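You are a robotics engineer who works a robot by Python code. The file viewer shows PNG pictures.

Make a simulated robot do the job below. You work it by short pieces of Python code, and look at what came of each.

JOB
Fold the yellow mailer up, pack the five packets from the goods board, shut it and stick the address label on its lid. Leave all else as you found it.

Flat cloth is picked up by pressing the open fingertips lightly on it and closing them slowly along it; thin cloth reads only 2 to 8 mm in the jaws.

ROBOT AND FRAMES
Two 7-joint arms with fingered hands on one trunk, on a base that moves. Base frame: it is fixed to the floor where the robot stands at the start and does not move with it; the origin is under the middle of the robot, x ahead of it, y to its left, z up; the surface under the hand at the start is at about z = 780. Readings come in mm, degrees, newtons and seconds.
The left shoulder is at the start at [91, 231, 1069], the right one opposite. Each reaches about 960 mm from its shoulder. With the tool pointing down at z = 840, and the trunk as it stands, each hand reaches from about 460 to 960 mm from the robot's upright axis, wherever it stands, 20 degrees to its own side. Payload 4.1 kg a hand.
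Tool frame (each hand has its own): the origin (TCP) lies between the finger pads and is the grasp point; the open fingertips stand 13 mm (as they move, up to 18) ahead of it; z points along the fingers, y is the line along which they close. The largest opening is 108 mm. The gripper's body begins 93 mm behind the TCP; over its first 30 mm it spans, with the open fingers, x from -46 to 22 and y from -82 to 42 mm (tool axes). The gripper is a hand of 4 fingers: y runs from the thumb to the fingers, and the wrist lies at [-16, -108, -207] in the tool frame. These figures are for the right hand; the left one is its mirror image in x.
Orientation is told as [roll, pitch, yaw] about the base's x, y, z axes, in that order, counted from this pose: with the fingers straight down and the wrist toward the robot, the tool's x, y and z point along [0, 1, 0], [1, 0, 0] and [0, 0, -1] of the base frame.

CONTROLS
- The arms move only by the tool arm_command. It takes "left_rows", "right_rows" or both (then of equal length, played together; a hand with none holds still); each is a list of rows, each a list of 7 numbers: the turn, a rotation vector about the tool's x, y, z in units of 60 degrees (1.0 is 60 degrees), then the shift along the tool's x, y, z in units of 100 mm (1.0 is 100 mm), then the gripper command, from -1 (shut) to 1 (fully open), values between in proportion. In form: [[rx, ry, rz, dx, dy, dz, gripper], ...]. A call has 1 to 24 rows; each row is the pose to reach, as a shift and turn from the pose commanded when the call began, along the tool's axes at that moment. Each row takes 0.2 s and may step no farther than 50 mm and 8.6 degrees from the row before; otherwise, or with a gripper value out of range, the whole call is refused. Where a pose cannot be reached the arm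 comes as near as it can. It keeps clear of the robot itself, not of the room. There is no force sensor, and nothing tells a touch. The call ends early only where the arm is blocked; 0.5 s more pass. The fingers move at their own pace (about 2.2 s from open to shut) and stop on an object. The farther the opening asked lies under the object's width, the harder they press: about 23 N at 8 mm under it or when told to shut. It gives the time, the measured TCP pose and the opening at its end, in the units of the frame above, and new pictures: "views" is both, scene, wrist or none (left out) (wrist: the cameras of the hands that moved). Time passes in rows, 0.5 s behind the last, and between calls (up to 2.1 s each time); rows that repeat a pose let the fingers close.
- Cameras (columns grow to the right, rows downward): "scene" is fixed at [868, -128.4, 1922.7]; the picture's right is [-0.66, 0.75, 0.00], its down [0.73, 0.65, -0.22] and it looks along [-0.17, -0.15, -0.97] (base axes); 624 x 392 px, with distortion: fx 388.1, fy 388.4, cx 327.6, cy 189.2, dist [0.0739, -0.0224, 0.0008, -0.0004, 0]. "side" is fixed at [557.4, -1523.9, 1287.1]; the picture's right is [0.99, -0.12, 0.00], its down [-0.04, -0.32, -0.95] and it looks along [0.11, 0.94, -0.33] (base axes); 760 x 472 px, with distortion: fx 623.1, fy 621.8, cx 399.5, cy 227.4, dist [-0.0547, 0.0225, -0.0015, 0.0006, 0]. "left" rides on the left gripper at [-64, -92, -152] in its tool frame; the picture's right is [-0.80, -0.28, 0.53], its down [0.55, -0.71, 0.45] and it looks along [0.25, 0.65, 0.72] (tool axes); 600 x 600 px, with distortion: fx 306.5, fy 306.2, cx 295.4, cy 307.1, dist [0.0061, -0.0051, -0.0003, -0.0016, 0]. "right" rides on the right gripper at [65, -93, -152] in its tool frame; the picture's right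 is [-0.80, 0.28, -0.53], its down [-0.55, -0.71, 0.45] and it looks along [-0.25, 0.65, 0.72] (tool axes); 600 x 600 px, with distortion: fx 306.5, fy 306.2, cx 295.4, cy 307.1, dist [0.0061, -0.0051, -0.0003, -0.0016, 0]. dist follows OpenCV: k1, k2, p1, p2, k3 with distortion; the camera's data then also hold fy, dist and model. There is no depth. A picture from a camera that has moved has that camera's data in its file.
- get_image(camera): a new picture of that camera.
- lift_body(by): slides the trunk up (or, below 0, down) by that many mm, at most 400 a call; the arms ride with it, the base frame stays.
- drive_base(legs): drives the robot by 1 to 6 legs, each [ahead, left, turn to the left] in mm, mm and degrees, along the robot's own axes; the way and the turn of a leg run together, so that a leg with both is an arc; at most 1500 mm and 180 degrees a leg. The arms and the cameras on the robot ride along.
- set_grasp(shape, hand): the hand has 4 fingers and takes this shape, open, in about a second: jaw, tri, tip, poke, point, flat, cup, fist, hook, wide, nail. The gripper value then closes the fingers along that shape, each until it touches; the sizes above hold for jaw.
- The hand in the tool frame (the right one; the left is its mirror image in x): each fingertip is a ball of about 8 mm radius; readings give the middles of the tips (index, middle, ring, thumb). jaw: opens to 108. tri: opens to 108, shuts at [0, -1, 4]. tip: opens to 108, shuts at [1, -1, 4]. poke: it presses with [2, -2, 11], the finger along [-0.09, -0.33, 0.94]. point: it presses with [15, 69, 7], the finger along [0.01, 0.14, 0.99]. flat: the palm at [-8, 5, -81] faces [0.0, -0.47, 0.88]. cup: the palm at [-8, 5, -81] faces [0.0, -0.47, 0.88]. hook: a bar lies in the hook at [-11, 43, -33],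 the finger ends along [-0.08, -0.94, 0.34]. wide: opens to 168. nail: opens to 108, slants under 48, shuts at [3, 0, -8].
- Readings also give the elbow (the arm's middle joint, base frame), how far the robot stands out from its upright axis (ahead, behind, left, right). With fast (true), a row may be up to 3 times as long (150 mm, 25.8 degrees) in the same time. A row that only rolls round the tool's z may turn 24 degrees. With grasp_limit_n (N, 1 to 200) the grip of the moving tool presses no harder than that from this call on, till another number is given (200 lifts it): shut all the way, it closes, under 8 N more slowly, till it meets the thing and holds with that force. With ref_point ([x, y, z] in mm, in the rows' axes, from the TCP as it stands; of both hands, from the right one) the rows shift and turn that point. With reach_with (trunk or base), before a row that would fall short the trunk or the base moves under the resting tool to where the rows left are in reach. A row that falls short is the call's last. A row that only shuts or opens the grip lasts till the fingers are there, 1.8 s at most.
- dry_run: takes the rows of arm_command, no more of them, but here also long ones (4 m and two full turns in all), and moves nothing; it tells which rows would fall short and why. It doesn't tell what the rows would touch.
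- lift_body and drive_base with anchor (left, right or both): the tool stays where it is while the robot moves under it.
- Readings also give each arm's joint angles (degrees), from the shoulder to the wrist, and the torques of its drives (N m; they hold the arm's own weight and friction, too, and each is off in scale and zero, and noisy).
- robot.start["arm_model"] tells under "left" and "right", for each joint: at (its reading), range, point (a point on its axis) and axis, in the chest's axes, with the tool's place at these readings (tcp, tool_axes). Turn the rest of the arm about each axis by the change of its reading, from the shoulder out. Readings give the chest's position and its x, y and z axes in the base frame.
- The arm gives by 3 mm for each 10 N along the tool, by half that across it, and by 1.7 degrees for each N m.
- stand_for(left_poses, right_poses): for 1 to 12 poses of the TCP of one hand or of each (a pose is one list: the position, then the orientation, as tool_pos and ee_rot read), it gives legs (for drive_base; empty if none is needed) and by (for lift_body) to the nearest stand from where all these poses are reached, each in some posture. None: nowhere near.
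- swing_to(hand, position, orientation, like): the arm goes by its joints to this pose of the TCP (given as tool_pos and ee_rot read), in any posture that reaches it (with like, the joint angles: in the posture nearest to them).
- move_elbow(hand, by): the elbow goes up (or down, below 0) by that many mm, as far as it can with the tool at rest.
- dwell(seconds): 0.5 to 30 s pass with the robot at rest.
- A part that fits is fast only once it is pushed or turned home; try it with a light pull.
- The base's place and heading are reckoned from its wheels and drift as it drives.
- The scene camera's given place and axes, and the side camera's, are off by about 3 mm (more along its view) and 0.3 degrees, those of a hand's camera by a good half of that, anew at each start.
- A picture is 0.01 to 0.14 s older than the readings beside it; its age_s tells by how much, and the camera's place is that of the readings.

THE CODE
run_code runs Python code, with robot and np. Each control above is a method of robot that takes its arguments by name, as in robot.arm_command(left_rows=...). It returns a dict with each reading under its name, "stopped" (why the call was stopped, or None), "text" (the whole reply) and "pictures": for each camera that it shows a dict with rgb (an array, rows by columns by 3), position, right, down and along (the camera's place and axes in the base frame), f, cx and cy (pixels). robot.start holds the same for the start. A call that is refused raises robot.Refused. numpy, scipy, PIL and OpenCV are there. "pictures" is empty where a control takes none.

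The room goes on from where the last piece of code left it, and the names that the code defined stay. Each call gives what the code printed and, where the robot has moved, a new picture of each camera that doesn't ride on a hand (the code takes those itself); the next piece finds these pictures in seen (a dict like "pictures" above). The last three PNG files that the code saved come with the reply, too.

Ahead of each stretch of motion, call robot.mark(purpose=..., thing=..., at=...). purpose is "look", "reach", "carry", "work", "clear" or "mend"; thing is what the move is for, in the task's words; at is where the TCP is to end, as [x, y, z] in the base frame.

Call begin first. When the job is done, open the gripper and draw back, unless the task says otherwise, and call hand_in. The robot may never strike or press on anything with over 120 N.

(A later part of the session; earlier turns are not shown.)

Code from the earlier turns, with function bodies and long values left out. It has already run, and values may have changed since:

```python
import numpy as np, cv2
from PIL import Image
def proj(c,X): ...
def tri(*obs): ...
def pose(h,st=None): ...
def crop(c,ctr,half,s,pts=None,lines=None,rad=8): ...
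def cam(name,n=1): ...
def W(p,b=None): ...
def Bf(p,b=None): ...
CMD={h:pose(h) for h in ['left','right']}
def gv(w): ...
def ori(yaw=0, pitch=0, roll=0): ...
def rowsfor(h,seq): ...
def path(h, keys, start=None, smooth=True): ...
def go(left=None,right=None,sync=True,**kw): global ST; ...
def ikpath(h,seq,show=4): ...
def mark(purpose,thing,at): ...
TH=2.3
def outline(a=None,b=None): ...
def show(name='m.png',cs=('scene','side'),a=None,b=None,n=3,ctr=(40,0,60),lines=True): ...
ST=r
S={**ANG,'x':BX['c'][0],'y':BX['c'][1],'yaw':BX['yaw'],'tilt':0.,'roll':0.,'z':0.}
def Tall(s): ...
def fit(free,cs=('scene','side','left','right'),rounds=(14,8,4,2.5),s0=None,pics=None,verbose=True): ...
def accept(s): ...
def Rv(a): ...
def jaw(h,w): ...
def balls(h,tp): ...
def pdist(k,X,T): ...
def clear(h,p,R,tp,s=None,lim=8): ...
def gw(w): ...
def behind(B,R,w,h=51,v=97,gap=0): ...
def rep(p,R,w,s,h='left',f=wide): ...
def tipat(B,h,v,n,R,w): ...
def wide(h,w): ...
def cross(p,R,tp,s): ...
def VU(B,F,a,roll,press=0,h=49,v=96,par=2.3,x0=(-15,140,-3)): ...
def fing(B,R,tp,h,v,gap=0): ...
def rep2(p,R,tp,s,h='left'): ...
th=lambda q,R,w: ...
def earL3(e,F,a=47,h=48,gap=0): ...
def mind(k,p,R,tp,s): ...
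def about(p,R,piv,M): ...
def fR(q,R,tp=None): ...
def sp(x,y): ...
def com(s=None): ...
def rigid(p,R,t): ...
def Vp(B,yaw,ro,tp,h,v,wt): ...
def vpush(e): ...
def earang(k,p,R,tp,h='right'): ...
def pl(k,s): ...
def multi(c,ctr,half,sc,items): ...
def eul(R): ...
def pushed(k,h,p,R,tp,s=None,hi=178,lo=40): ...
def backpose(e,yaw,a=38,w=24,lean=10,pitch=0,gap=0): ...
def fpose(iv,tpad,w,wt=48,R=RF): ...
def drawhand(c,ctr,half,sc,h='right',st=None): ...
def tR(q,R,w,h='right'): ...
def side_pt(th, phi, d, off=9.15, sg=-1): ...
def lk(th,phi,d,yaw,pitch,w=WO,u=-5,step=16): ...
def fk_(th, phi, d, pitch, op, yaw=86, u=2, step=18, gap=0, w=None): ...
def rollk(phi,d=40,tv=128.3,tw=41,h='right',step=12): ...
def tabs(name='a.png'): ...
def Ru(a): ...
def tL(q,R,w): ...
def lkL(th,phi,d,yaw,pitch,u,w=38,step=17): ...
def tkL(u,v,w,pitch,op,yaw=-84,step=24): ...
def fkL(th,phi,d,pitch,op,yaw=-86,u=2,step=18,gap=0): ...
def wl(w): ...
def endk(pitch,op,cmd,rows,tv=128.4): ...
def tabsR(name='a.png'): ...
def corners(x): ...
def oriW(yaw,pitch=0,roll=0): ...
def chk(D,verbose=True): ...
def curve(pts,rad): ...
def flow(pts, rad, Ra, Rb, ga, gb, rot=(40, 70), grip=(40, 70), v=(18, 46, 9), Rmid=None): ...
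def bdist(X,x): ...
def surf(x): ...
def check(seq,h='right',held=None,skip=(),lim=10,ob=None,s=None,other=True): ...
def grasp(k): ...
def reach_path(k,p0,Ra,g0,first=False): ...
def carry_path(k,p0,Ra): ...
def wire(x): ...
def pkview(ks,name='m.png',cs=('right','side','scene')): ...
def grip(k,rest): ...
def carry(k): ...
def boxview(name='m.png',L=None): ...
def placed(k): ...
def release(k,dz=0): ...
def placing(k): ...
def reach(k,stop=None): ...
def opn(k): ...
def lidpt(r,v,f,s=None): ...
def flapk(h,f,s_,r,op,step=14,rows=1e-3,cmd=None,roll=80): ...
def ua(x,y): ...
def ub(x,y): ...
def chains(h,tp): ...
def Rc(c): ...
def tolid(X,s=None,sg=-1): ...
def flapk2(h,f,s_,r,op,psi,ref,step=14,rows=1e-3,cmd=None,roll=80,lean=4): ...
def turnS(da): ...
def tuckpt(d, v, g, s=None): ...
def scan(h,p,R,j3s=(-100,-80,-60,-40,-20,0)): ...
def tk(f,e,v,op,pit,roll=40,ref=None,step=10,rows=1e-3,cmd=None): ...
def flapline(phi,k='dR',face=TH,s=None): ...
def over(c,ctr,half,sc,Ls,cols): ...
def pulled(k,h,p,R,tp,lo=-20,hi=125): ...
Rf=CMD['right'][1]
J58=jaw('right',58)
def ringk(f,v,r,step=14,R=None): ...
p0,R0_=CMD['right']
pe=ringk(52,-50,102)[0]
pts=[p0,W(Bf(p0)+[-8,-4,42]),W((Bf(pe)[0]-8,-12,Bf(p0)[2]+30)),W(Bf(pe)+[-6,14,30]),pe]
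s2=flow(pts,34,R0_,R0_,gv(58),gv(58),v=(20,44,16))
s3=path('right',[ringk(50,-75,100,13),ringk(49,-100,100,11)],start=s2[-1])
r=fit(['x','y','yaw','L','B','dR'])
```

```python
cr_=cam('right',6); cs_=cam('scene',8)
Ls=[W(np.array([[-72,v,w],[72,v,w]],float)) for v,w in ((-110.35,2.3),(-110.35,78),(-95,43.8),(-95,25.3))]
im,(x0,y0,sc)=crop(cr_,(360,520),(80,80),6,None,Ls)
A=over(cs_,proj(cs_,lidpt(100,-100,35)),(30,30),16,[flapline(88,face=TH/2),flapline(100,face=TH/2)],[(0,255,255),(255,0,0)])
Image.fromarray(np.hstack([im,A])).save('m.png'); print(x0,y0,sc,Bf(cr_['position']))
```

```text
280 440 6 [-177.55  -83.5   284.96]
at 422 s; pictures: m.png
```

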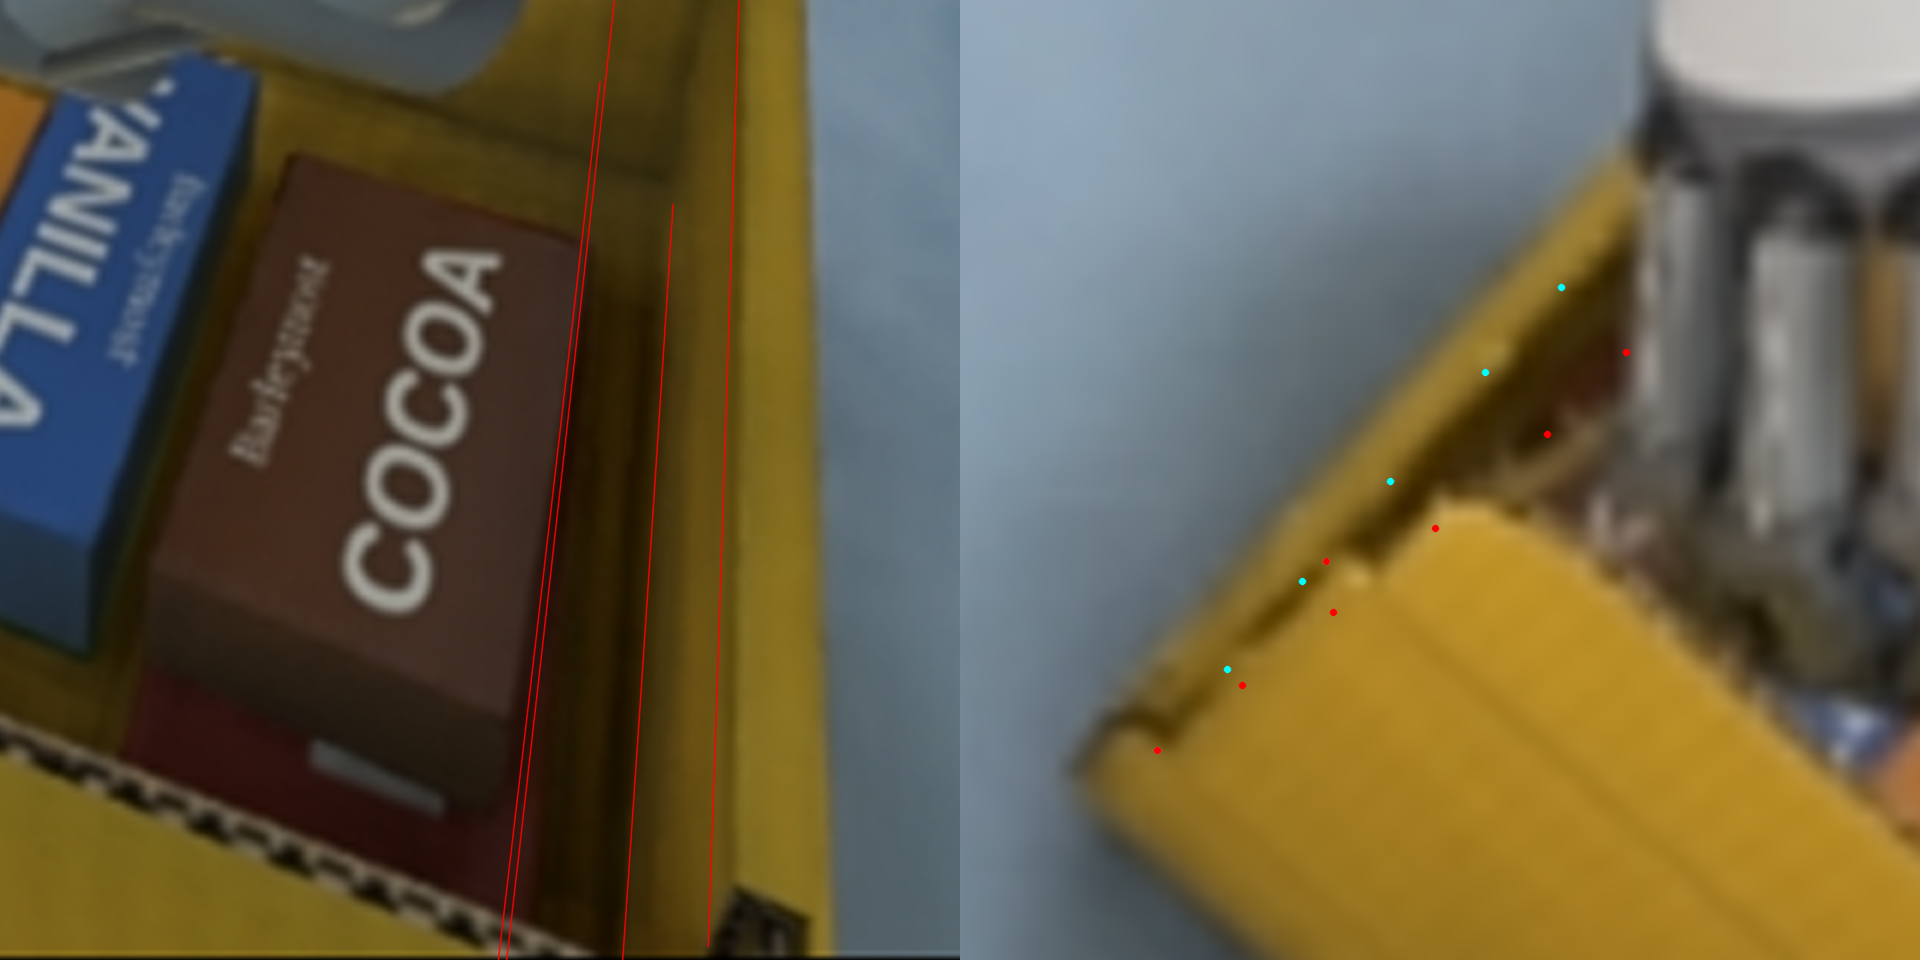

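```python
r=fit(['x','y','yaw','L','B','dR','roll','tilt','T']); 
s3=path('right',[ringk(50,-75,100,14),ringk(49,-104,100,12)])
mark('mend','right dust flap of the yellow mailer',s3[-1][0])
go(right=s3)
r=fit(['x','y','yaw','L','B','dR'],s0={**S,'dR':57}); accept(r)
show('m.png',cs=('scene','left'),ctr=(20,-30,100))
s4=path('right',[ringk(51,-60,101,14)])
go(right=s4)
r=fit(['x','y','yaw','L','B','dR'],s0={**S,'dR':96}); accept(r)
cl_=cam('left',8); cs_=cam('scene',8)
A=over(cl_,proj(cl_,lidpt(75,-100,35)),(95,95),5,[flapline(88),flapline(102)],[(0,255,255),(255,0,0)])
B_=over(cs_,proj(cs_,lidpt(100,-100,35)),(30,30),16,[flapline(88,face=TH/2),flapline(100,face=TH/2)],[(0,255,255),(255,0,0)])
Image.fromarray(np.hstack([cv2.resize(A,(950,950)),cv2.resize(B_,(950,950))])).save('m2.png')
```

```text
x=582.2(0.1) y=-15.4(0.2) yaw=-2.0(0.1) L=5.3(0.4) B=88.8(0.2) dR=97.8(1.5) roll=-0.1(0.1) tilt=0.3(0.1) T=3.5(0.7) n [227, 350, 111, 196] res 0.52
left box [ 75.   63.6 150.9] err [ 1.6 -0.8  1.4] rot err [-0.1 -0.  -0.3] w 0.9 q [51.7, 56.0, -68.5, 110.4, 143.5, 21.2, 9.5]
right box [-25.7 -84.2 179.1] err [-2.1 -0.8  2.8] rot err [ 0.   0.2 -0.1] w 57.4 q [17.5, 43.8, -37.4, 136.5, 8.4, -51.5, 78.4]
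x=581.9(0.1) y=-14.0(0.2) yaw=-2.0(0.1) L=6.2(0.3) B=88.5(0.2) dR=62.1(0.7) n [196, 347, 127, 221] res 0.56
left box [ 74.8  62.2 150.6] err [ 1.3 -0.9  1.1] rot err [-0.   0.1 -0.4] w 1.3 q [51.7, 56.0, -68.6, 110.4, 143.6, 21.3, 9.5]
right box [-24.8 -40.1 179. ] err [-0.1 -0.7  1.5] rot err [ 0.   0.2 -0.2] w 57.4 q [21.4, 37.2, -42.2, 135.0, 3.5, -56.9, 79.6]
x=581.8(0.1) y=-15.2(0.2) yaw=-2.1(0.1) L=6.1(0.3) B=88.6(0.2) dR=82.4(0.5) n [231, 344, 102, 195] res 0.62
at 425 s; pictures: scene, side, m.png, m2.png
```

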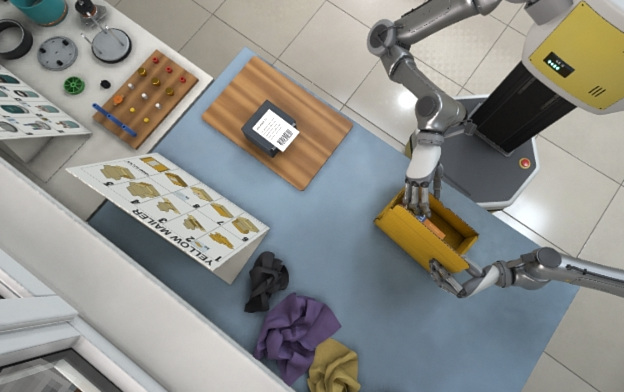

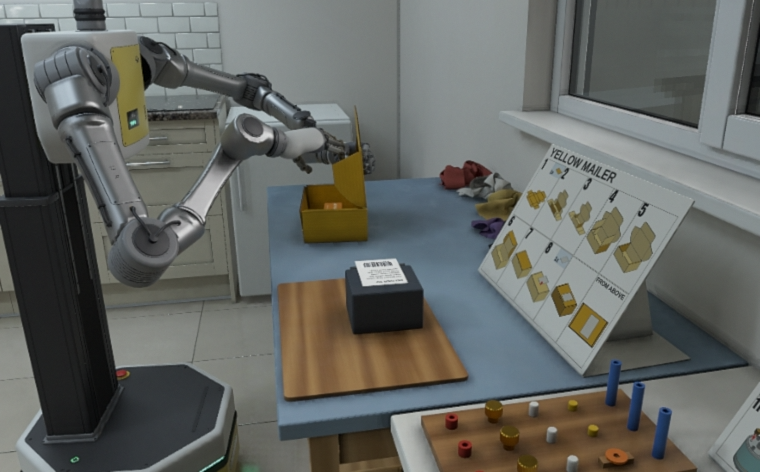

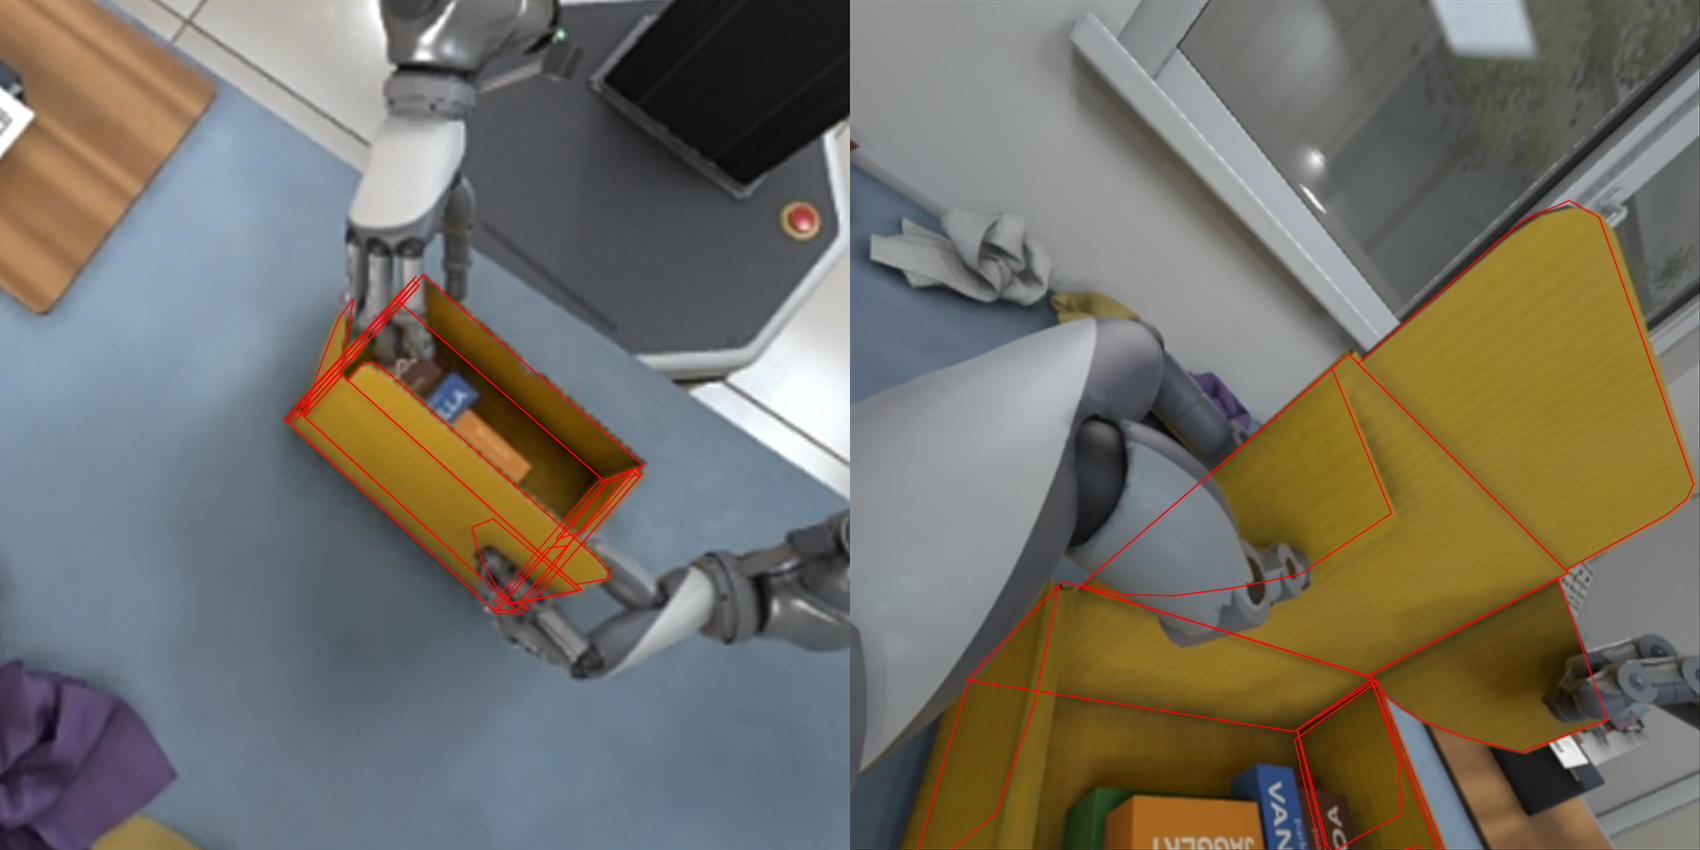

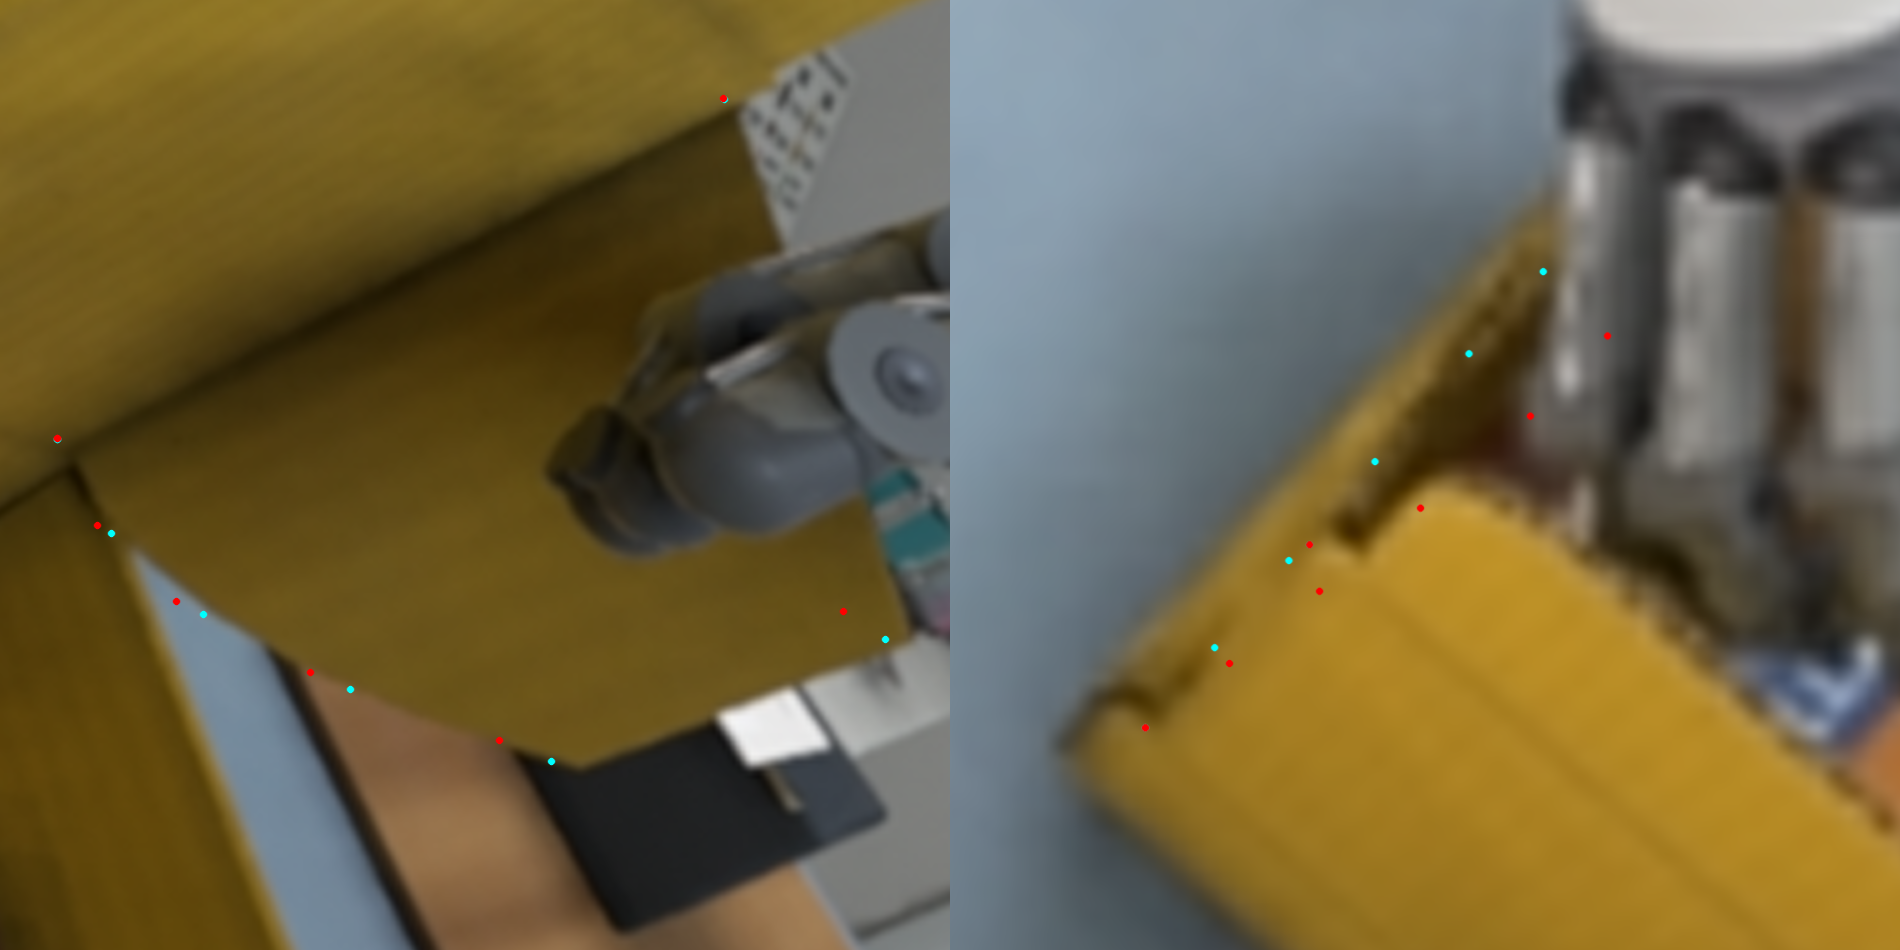

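```python
def thk(f,v,r): return lidpt(r,v,f)-Rf@J58[3]
p0,_=CMD['right']; print(tolid(Rf@J58[3]+p0))
pts=[p0,thk(120,-58,112),thk(108,-146,110),thk(50,-142,100),thk(48.5,-112,98)]
s2=flow(pts,20,Rf,Rf,gv(58),gv(58),v=(16,34,7))
for i,k in enumerate(s2): print(i,tolid(Rf@J58[3]+k[0]).round(0),clear('right',k[0],k[1],J58,lim=16))
print(pushed('dR','right',s2[-1][0],Rf,J58,hi=140))
print(robot.dry_run(right_rows=rowsfor('right',s2))['text'])
```

```text
[125.74 -66.67  90.39]
0 [122. -53. 105.] ['dR:ring1.3 14']
1 [117. -25. 111.] ['dR:ring2.3 -1']
2 [112.   7. 111.] ['dR:middle3.0 -1']
3 [101.  35. 109.] ['dR:index3.0 14']
4 [ 74.  37. 104.] ['dR:index3.0 14']
5 [ 54.  29. 100.] ['L:index3.0 13', 'dR:index3.0 12']
6 [49. 15. 99.] ['L:index3.0 9', 'T:index2.7 15', 'dR:thumb3.0 -1']
7 [49.  5. 98.] ['L:index3.0 9', 'T:index2.5 14', 'dR:thumb2.8 -9']
(94, 'thumb3.0', [250.0, -155.0, -7.0])
every row is in reach
right fingertips at the last pose, as now bent (base frame): [[661.0, -119.0, 990.0], [666.0, -133.0, 979.0], [670.0, -149.0, 972.0], [597.0, -128.0, 954.0]]
at 425 s; pictures: scene, side
```

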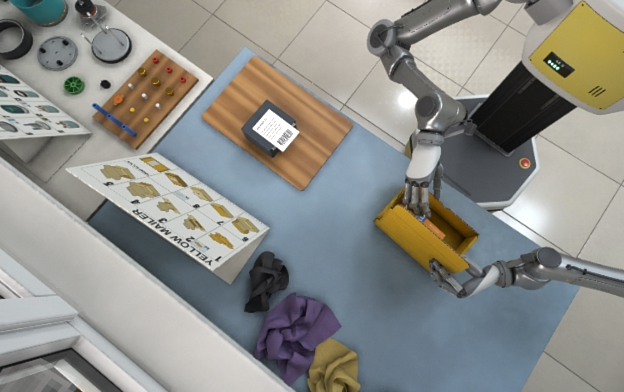

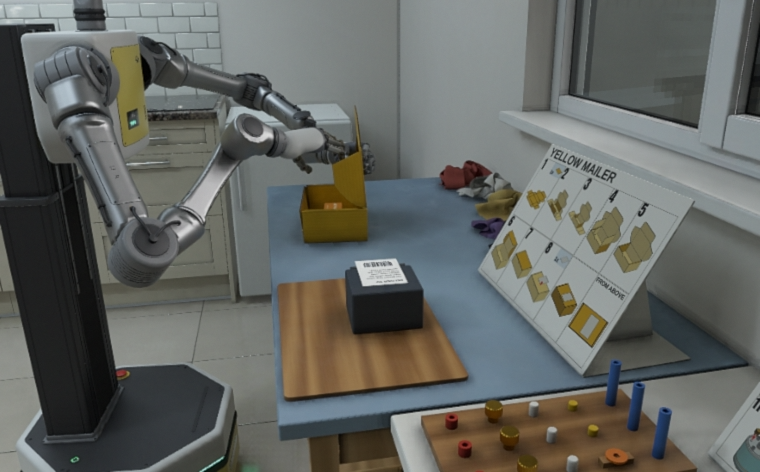

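```python
pts=[p0,thk(125,-52,130),thk(108,-148,128),thk(47,-145,102),thk(46,-111.5,96)]
s2=flow(pts,20,Rf,Rf,gv(58),gv(58),v=(18,34,7))
print([(i,c) for i,k in enumerate(s2) for c in [clear('right',k[0],k[1],J58,lim=12)] if c],pushed('dR','right',s2[-1][0],Rf,J58,hi=140))
mark('mend','right dust flap of the yellow mailer',s2[-1][0])
go(right=s2)
r=fit(['x','y','yaw','L','B','dR'],s0={**S,'dR':94}); accept(r)
cl_=cam('left',8); cs_=cam('scene',8)
A=over(cl_,proj(cl_,lidpt(75,-100,35)),(95,95),5,[flapline(88),flapline(102)],[(0,255,255),(255,0,0)])
B_=crop(cam('right',3),(300,300),(300,300),950/600,None,outline())[0]
Image.fromarray(np.hstack([cv2.resize(A,(950,950)),cv2.resize(B_,(950,950))])).save('m2.png')
```

```text
[(2, ['dR:ring3.0 9']), (7, ['L:index3.0 12', 'dR:thumb3.0 -2']), (8, ['L:index3.0 12', 'dR:thumb2.8 -9'])] (95, 'thumb3.0', [248.0, -152.0, -7.0])
left box [ 74.9  63.5 150.6] err [ 1.3 -0.8  1.1] rot err [ 0.   0.  -0.3] w 1.8 q [51.7, 56.0, -68.6, 110.5, 143.5, 21.3, 9.5]
right box [  52.3 -110.2  191.2] err [-2.1 -0.8  1.6] rot err [-0.2  0.2 -0.1] w 57.5 q [24.9, 46.5, -34.2, 125.7, 19.7, -45.0, 74.9]
x=581.7(0.2) y=-14.6(0.1) yaw=-2.0(0.1) L=6.0(0.3) B=88.7(0.2) dR=88.0(0.7) n [232, 336, 121, 157] res 0.59
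at 427 s; pictures: scene, side, m2.png
```

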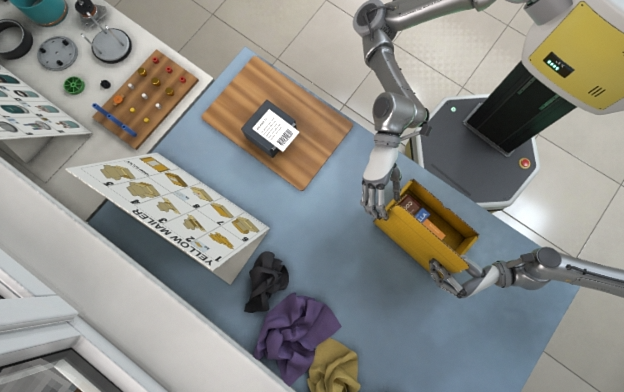

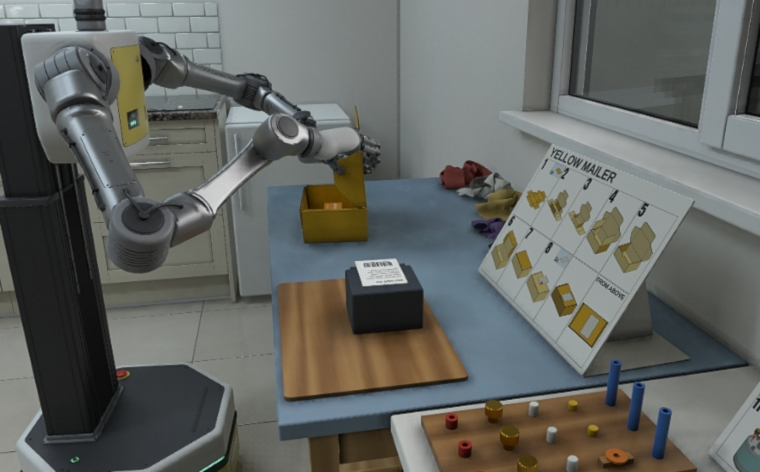

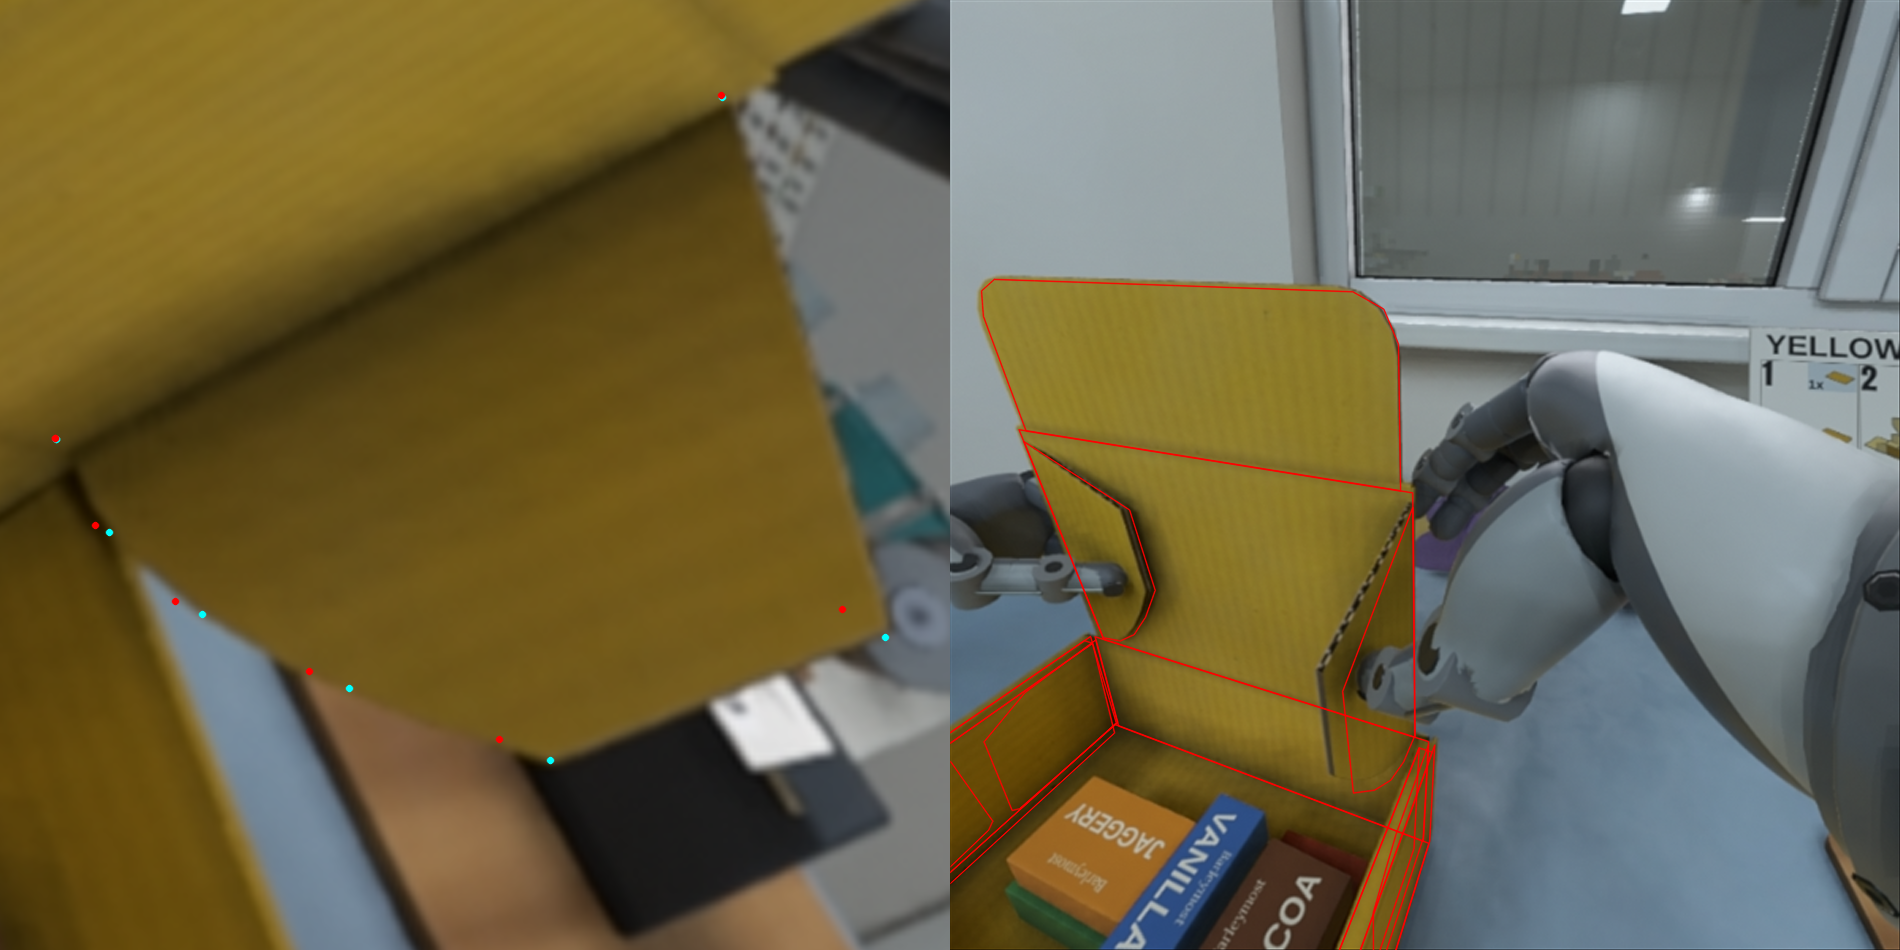

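```python
cr_=cam('right',6)
ca=proj(cl_,lidpt(75,-100,35)); xa,ya=int(ca[0]-95),int(ca[1]-95)
im,(xb,yb,sc)=crop(cr_,(265,400),(60,120),7.9)
print(xa,ya,xb,yb,im.shape)
Image.fromarray(im).save('m.png')
```

```text
355 388 205 280 (1896, 948, 3)
at 427 s; pictures: m.png
```

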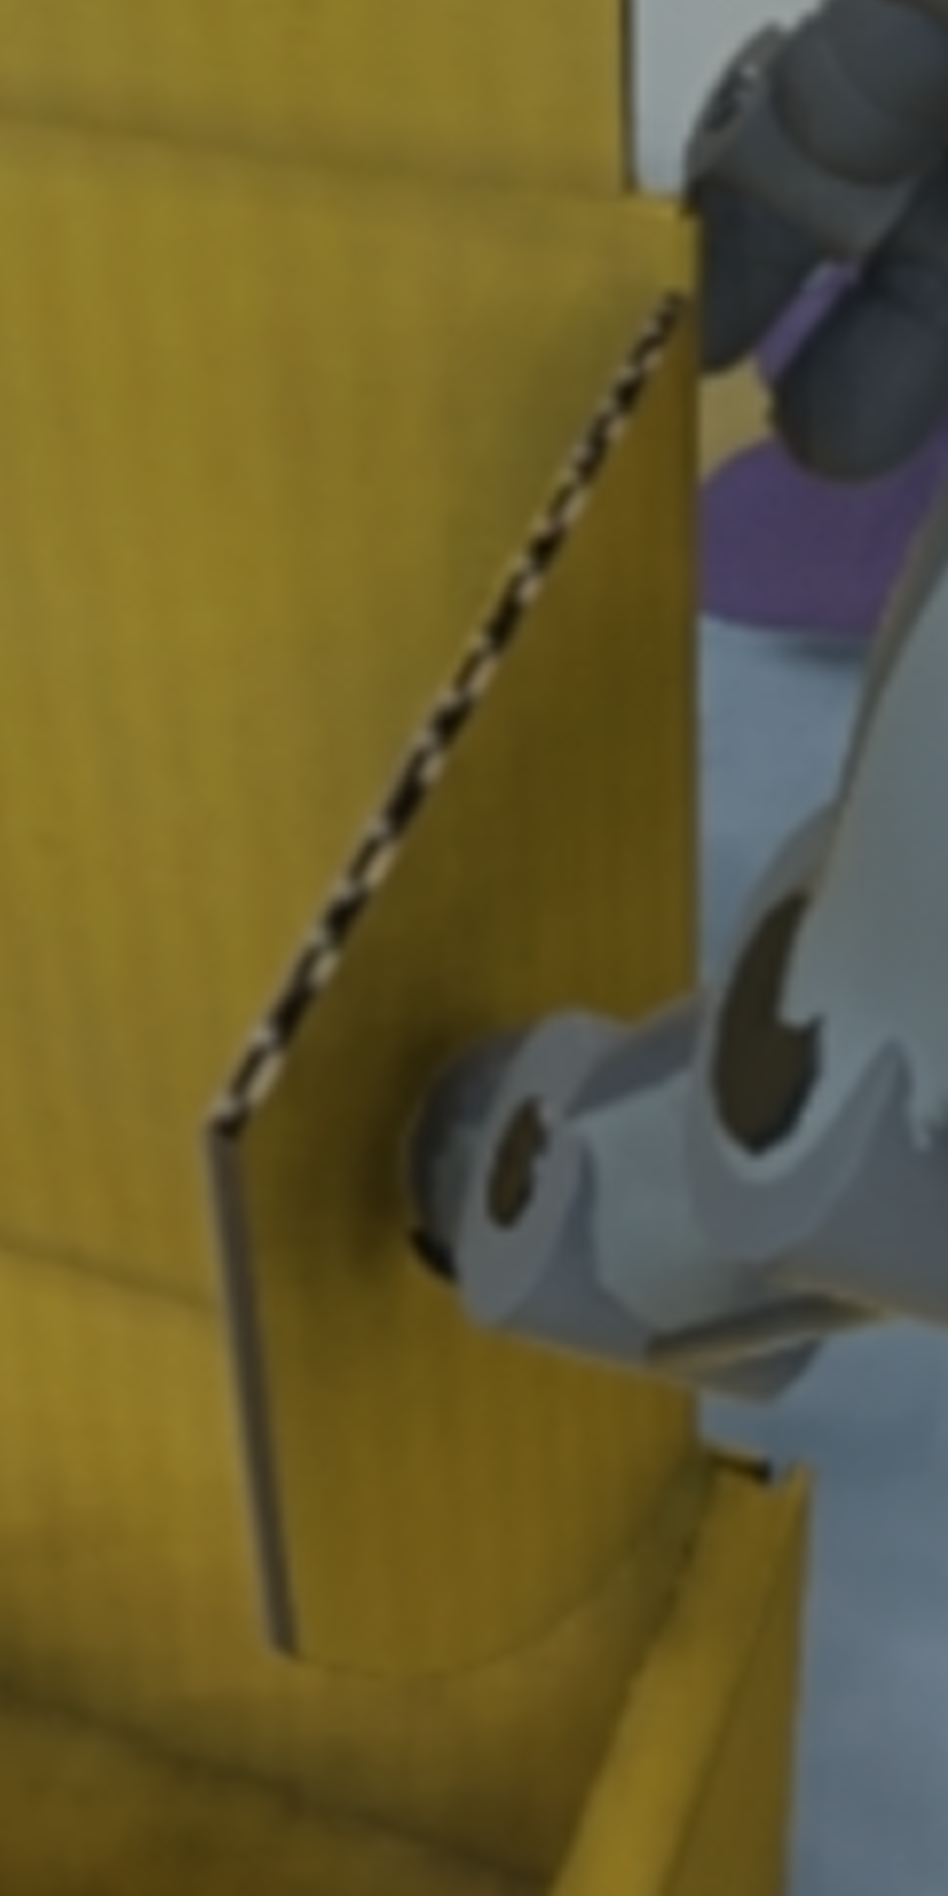

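```python
fa=lambda x,y:(xa+x/5,ya+y/5); fb=lambda x,y:(xb+x/7.9,yb+y/7.9)
for nm,a_,b_ in [('top hinge',(733,103),(670,292)),('c113',(886,627),(208,1125)),('c63',(550,759),(272,1648)),('tuck notch',(776,72),(622,192))]:
    X,e=tri((cl_,fa(*a_)),(cr_,fb(*b_))); print(nm,tolid(X).round(1),np.round(e,1))
p,R=pose('right'); print('thumb',tolid(R@np.array(ST['right_fingertips'])[3]+p).round(1))
```

```text
top hinge [  1.1  -1.1 139.6] [1. 1.]
c113 [ 67.7  -6.9 116. ] [1.4 1.4]
c63 [68.4 -7.1 66.3] [1.2 1.2]
tuck notch [  1.3  -4.8 147.8] [1. 1.]
thumb [48.   6.  96.7]
at 427 s; pictures: none, as the robot has not moved
```

```python
S['dR']=91; S['T']=1
p0,_=CMD['right']; pe,Re=tk(-34,62,10,58,24)[:2]
pts=[p0,thk(40,-142,112),thk(-38,-140,196),thk(-44,-70,208),pe]
s2=flow(pts,32,Rf,Re,gv(58),gv(58),rot=(10,10),v=(16,44,9))
print(len(s2),[(i,c) for i,k in enumerate(s2) for c in [clear('right',k[0],k[1],J58,lim=14)] if c])
mark('reach','tuck flap of the yellow mailer',pe)
go(right=s2)
r=fit(['x','y','yaw','L','B','T']); accept(r)
cl_=cam('left',8)
A=crop(cl_,(xa+95,ya+95),(95,95),5)[0]
for q in ((550,759),(886,627),(733,103)): cv2.circle(A,q,3,(0,255,255),-1)
B_=crop(cam('right',3),(300,300),(300,300),950/600,None,outline())[0]
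Image.fromarray(np.hstack([cv2.resize(A,(950,950)),cv2.resize(B_,(950,950))])).save('m2.png')
```

```text
10 [(0, ['dR:thumb3.0 12']), (8, ['T:thumb1.8 14']), (9, ['T:thumb1.8 12'])]
left box [ 73.5  63.6 150.1] err [-0.3  0.1  0.6] rot err [-0.   0.1 -0.4] w 1.7 q [51.8, 56.1, -68.7, 110.7, 143.7, 21.3, 9.4]
right box [125.1  11.1 306.3] err [-0.2 -0.1  0.1] rot err [-0.2  0.   0.3] w 57.5 q [51.0, 35.0, -40.8, 114.8, 21.6, -59.9, 81.6]
x=581.6(0.2) y=-15.2(0.2) yaw=-1.9(0.1) L=6.1(0.3) B=88.9(0.2) T=-1.6(0.5) n [164, 347, 101, 70] res 0.49
at 430 s; pictures: scene, side, m2.png
```

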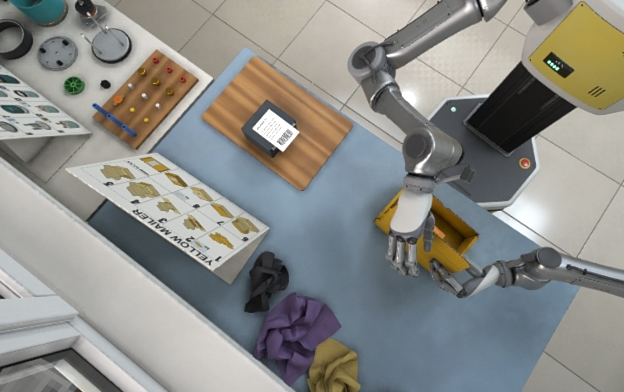

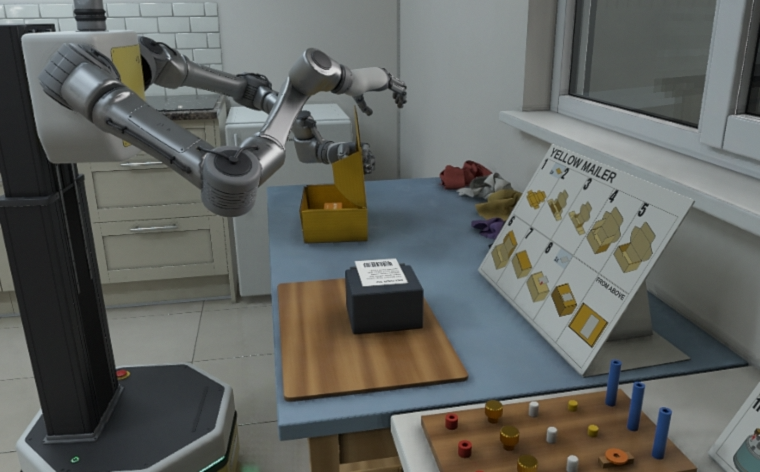

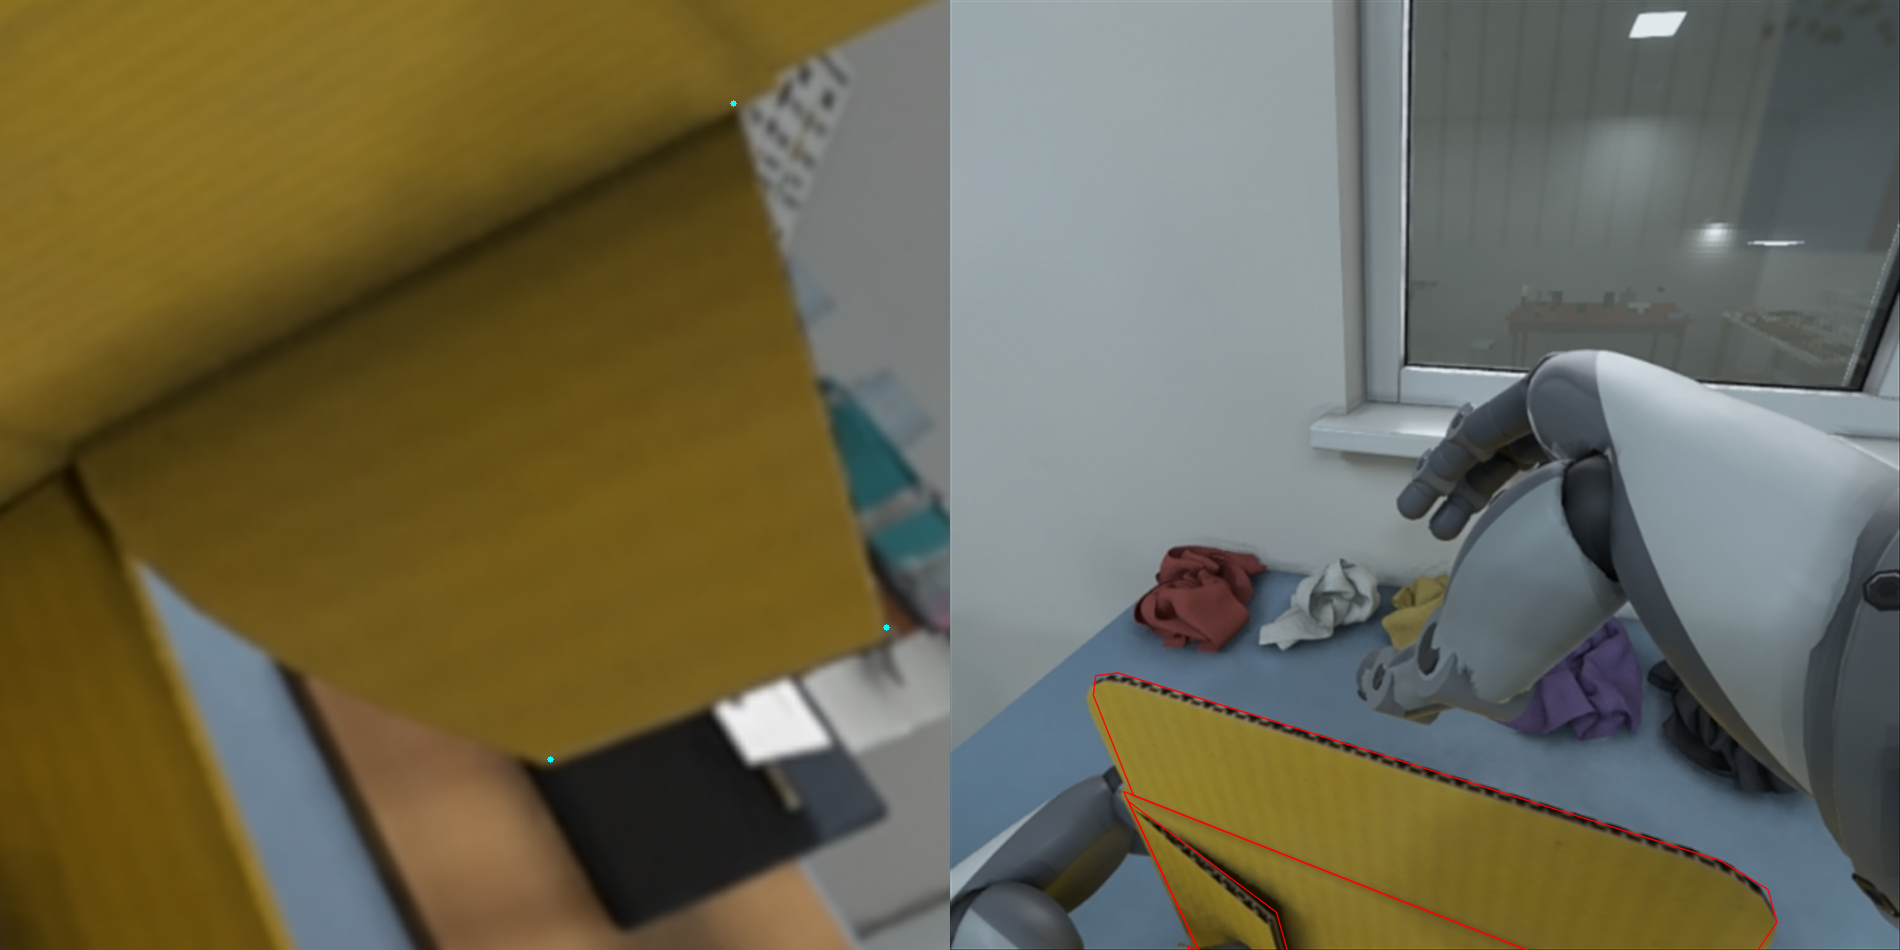

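```python
S['dR']=95
for v in (-80,-84,-88,-92,-96):
    p_=thk(49,v,113); print(v,pulled('dR','right',p_-[0,0,2.5],Rf,J58),[c for c in clear('right',p_,Rf,J58,lim=20) if c[:2]!='dR'])
for ro in (40,48):
    R_=Rv(-24)@ori(0,0,ro); 
    for k in [(49,-80,142),(49,-80,113),(49,-100,142),(30,-135,160)]:
        p_=lidpt(k[2],k[1],k[0])-R_@J58[3]; print(ro,k,clear('right',p_,R_,J58,lim=22))
```

```text
-80 (100, 'thumb2.2', [123.0, -61.0, 8.0]) ['L:index3.0 9', 'T:index0.5 -4']
-84 (96, 'thumb2.2', [123.0, -60.0, 8.0]) ['L:index3.0 9', 'T:index0.7 -1']
-88 (92, 'thumb2.2', [123.0, -59.0, 8.0]) ['L:index3.0 9', 'T:index0.7 2']
-92 (88, 'thumb2.2', [123.0, -59.0, 9.0]) ['L:index3.0 9', 'T:index0.7 5']
-96 (84, 'thumb2.2', [123.0, -59.0, 9.0]) ['L:index3.0 9', 'T:index0.8 8']
40 (49, -80, 142) ['L:ring3.0 18', 'T:index0.7 1', 'dR:ring3.0 22']
40 (49, -80, 113) ['L:index3.0 9', 'T:index0.5 -3', 'dR:thumb2.2 5']
40 (49, -100, 142) ['L:middle3.0 19', 'T:index3.0 9', 'dR:thumb3.0 13']
40 (30, -135, 160) []
48 (49, -80, 142) ['L:ring3.0 18', 'T:index0.8 5', 'dR:ring3.0 22']
48 (49, -80, 113) ['L:index3.0 9', 'T:index0.7 2', 'dR:thumb2.2 3']
48 (49, -100, 142) ['L:middle3.0 19', 'T:index3.0 8', 'dR:thumb3.0 13']
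48 (30, -135, 160) []
at 430 s; pictures: none, as the robot has not moved
```

```python
def flapshift():
    c=cam('left',8); A=crop(c,(xa+95,ya+95),(95,95),5)[0]
    for q in ((553,767),(889,635),(736,110)): cv2.circle(A,q,3,(0,255,255),-1)
    c=cam('scene',8); B_=over(c,proj(c,lidpt(100,-100,35)),(30,30),16,[flapline(88,face=TH/2),flapline(100,face=TH/2)],[(0,255,255),(255,0,0)])
    Image.fromarray(np.hstack([cv2.resize(A,(950,950)),cv2.resize(B_,(950,950))])).save('m2.png')
p0,R0_=CMD['right']; pm=ringk(52,-55,104)[0]; pe=ringk(50,-80,100)[0]
pts=[p0,W(Bf(p0)+[-8,-4,38]),W((Bf(pm)[0]-2,-18,Bf(p0)[2]+24)),pm+[0,0,4],pe]
s2=flow(pts,34,R0_,Rf,gv(58),gv(58),v=(22,44,7))
print(len(s2),[(i,c) for i,k in enumerate(s2) for c in [clear('right',k[0],k[1],J58,lim=14)] if c])
mark('mend','right dust flap of the yellow mailer',pe)
go(right=s2)
flapshift()
```

```text
11 [(9, ['dR:ring1.3 2']), (10, ['dR:ring1.5 -6'])]
left box [ 76.3  63.2 149.4] err [ 2.3 -0.8 -0.1] rot err [ 0.   0.  -0.3] w 1.1 q [51.6, 56.0, -68.6, 110.4, 143.5, 21.3, 9.4]
right box [-26.2 -59.8 176.7] err [-1.4 -0.6  0.4] rot err [ 0.2  0.1 -0.1] w 57.4 q [21.2, 43.3, -43.0, 135.5, 3.3, -52.8, 83.9]
at 433 s; pictures: scene, side, m2.png
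```

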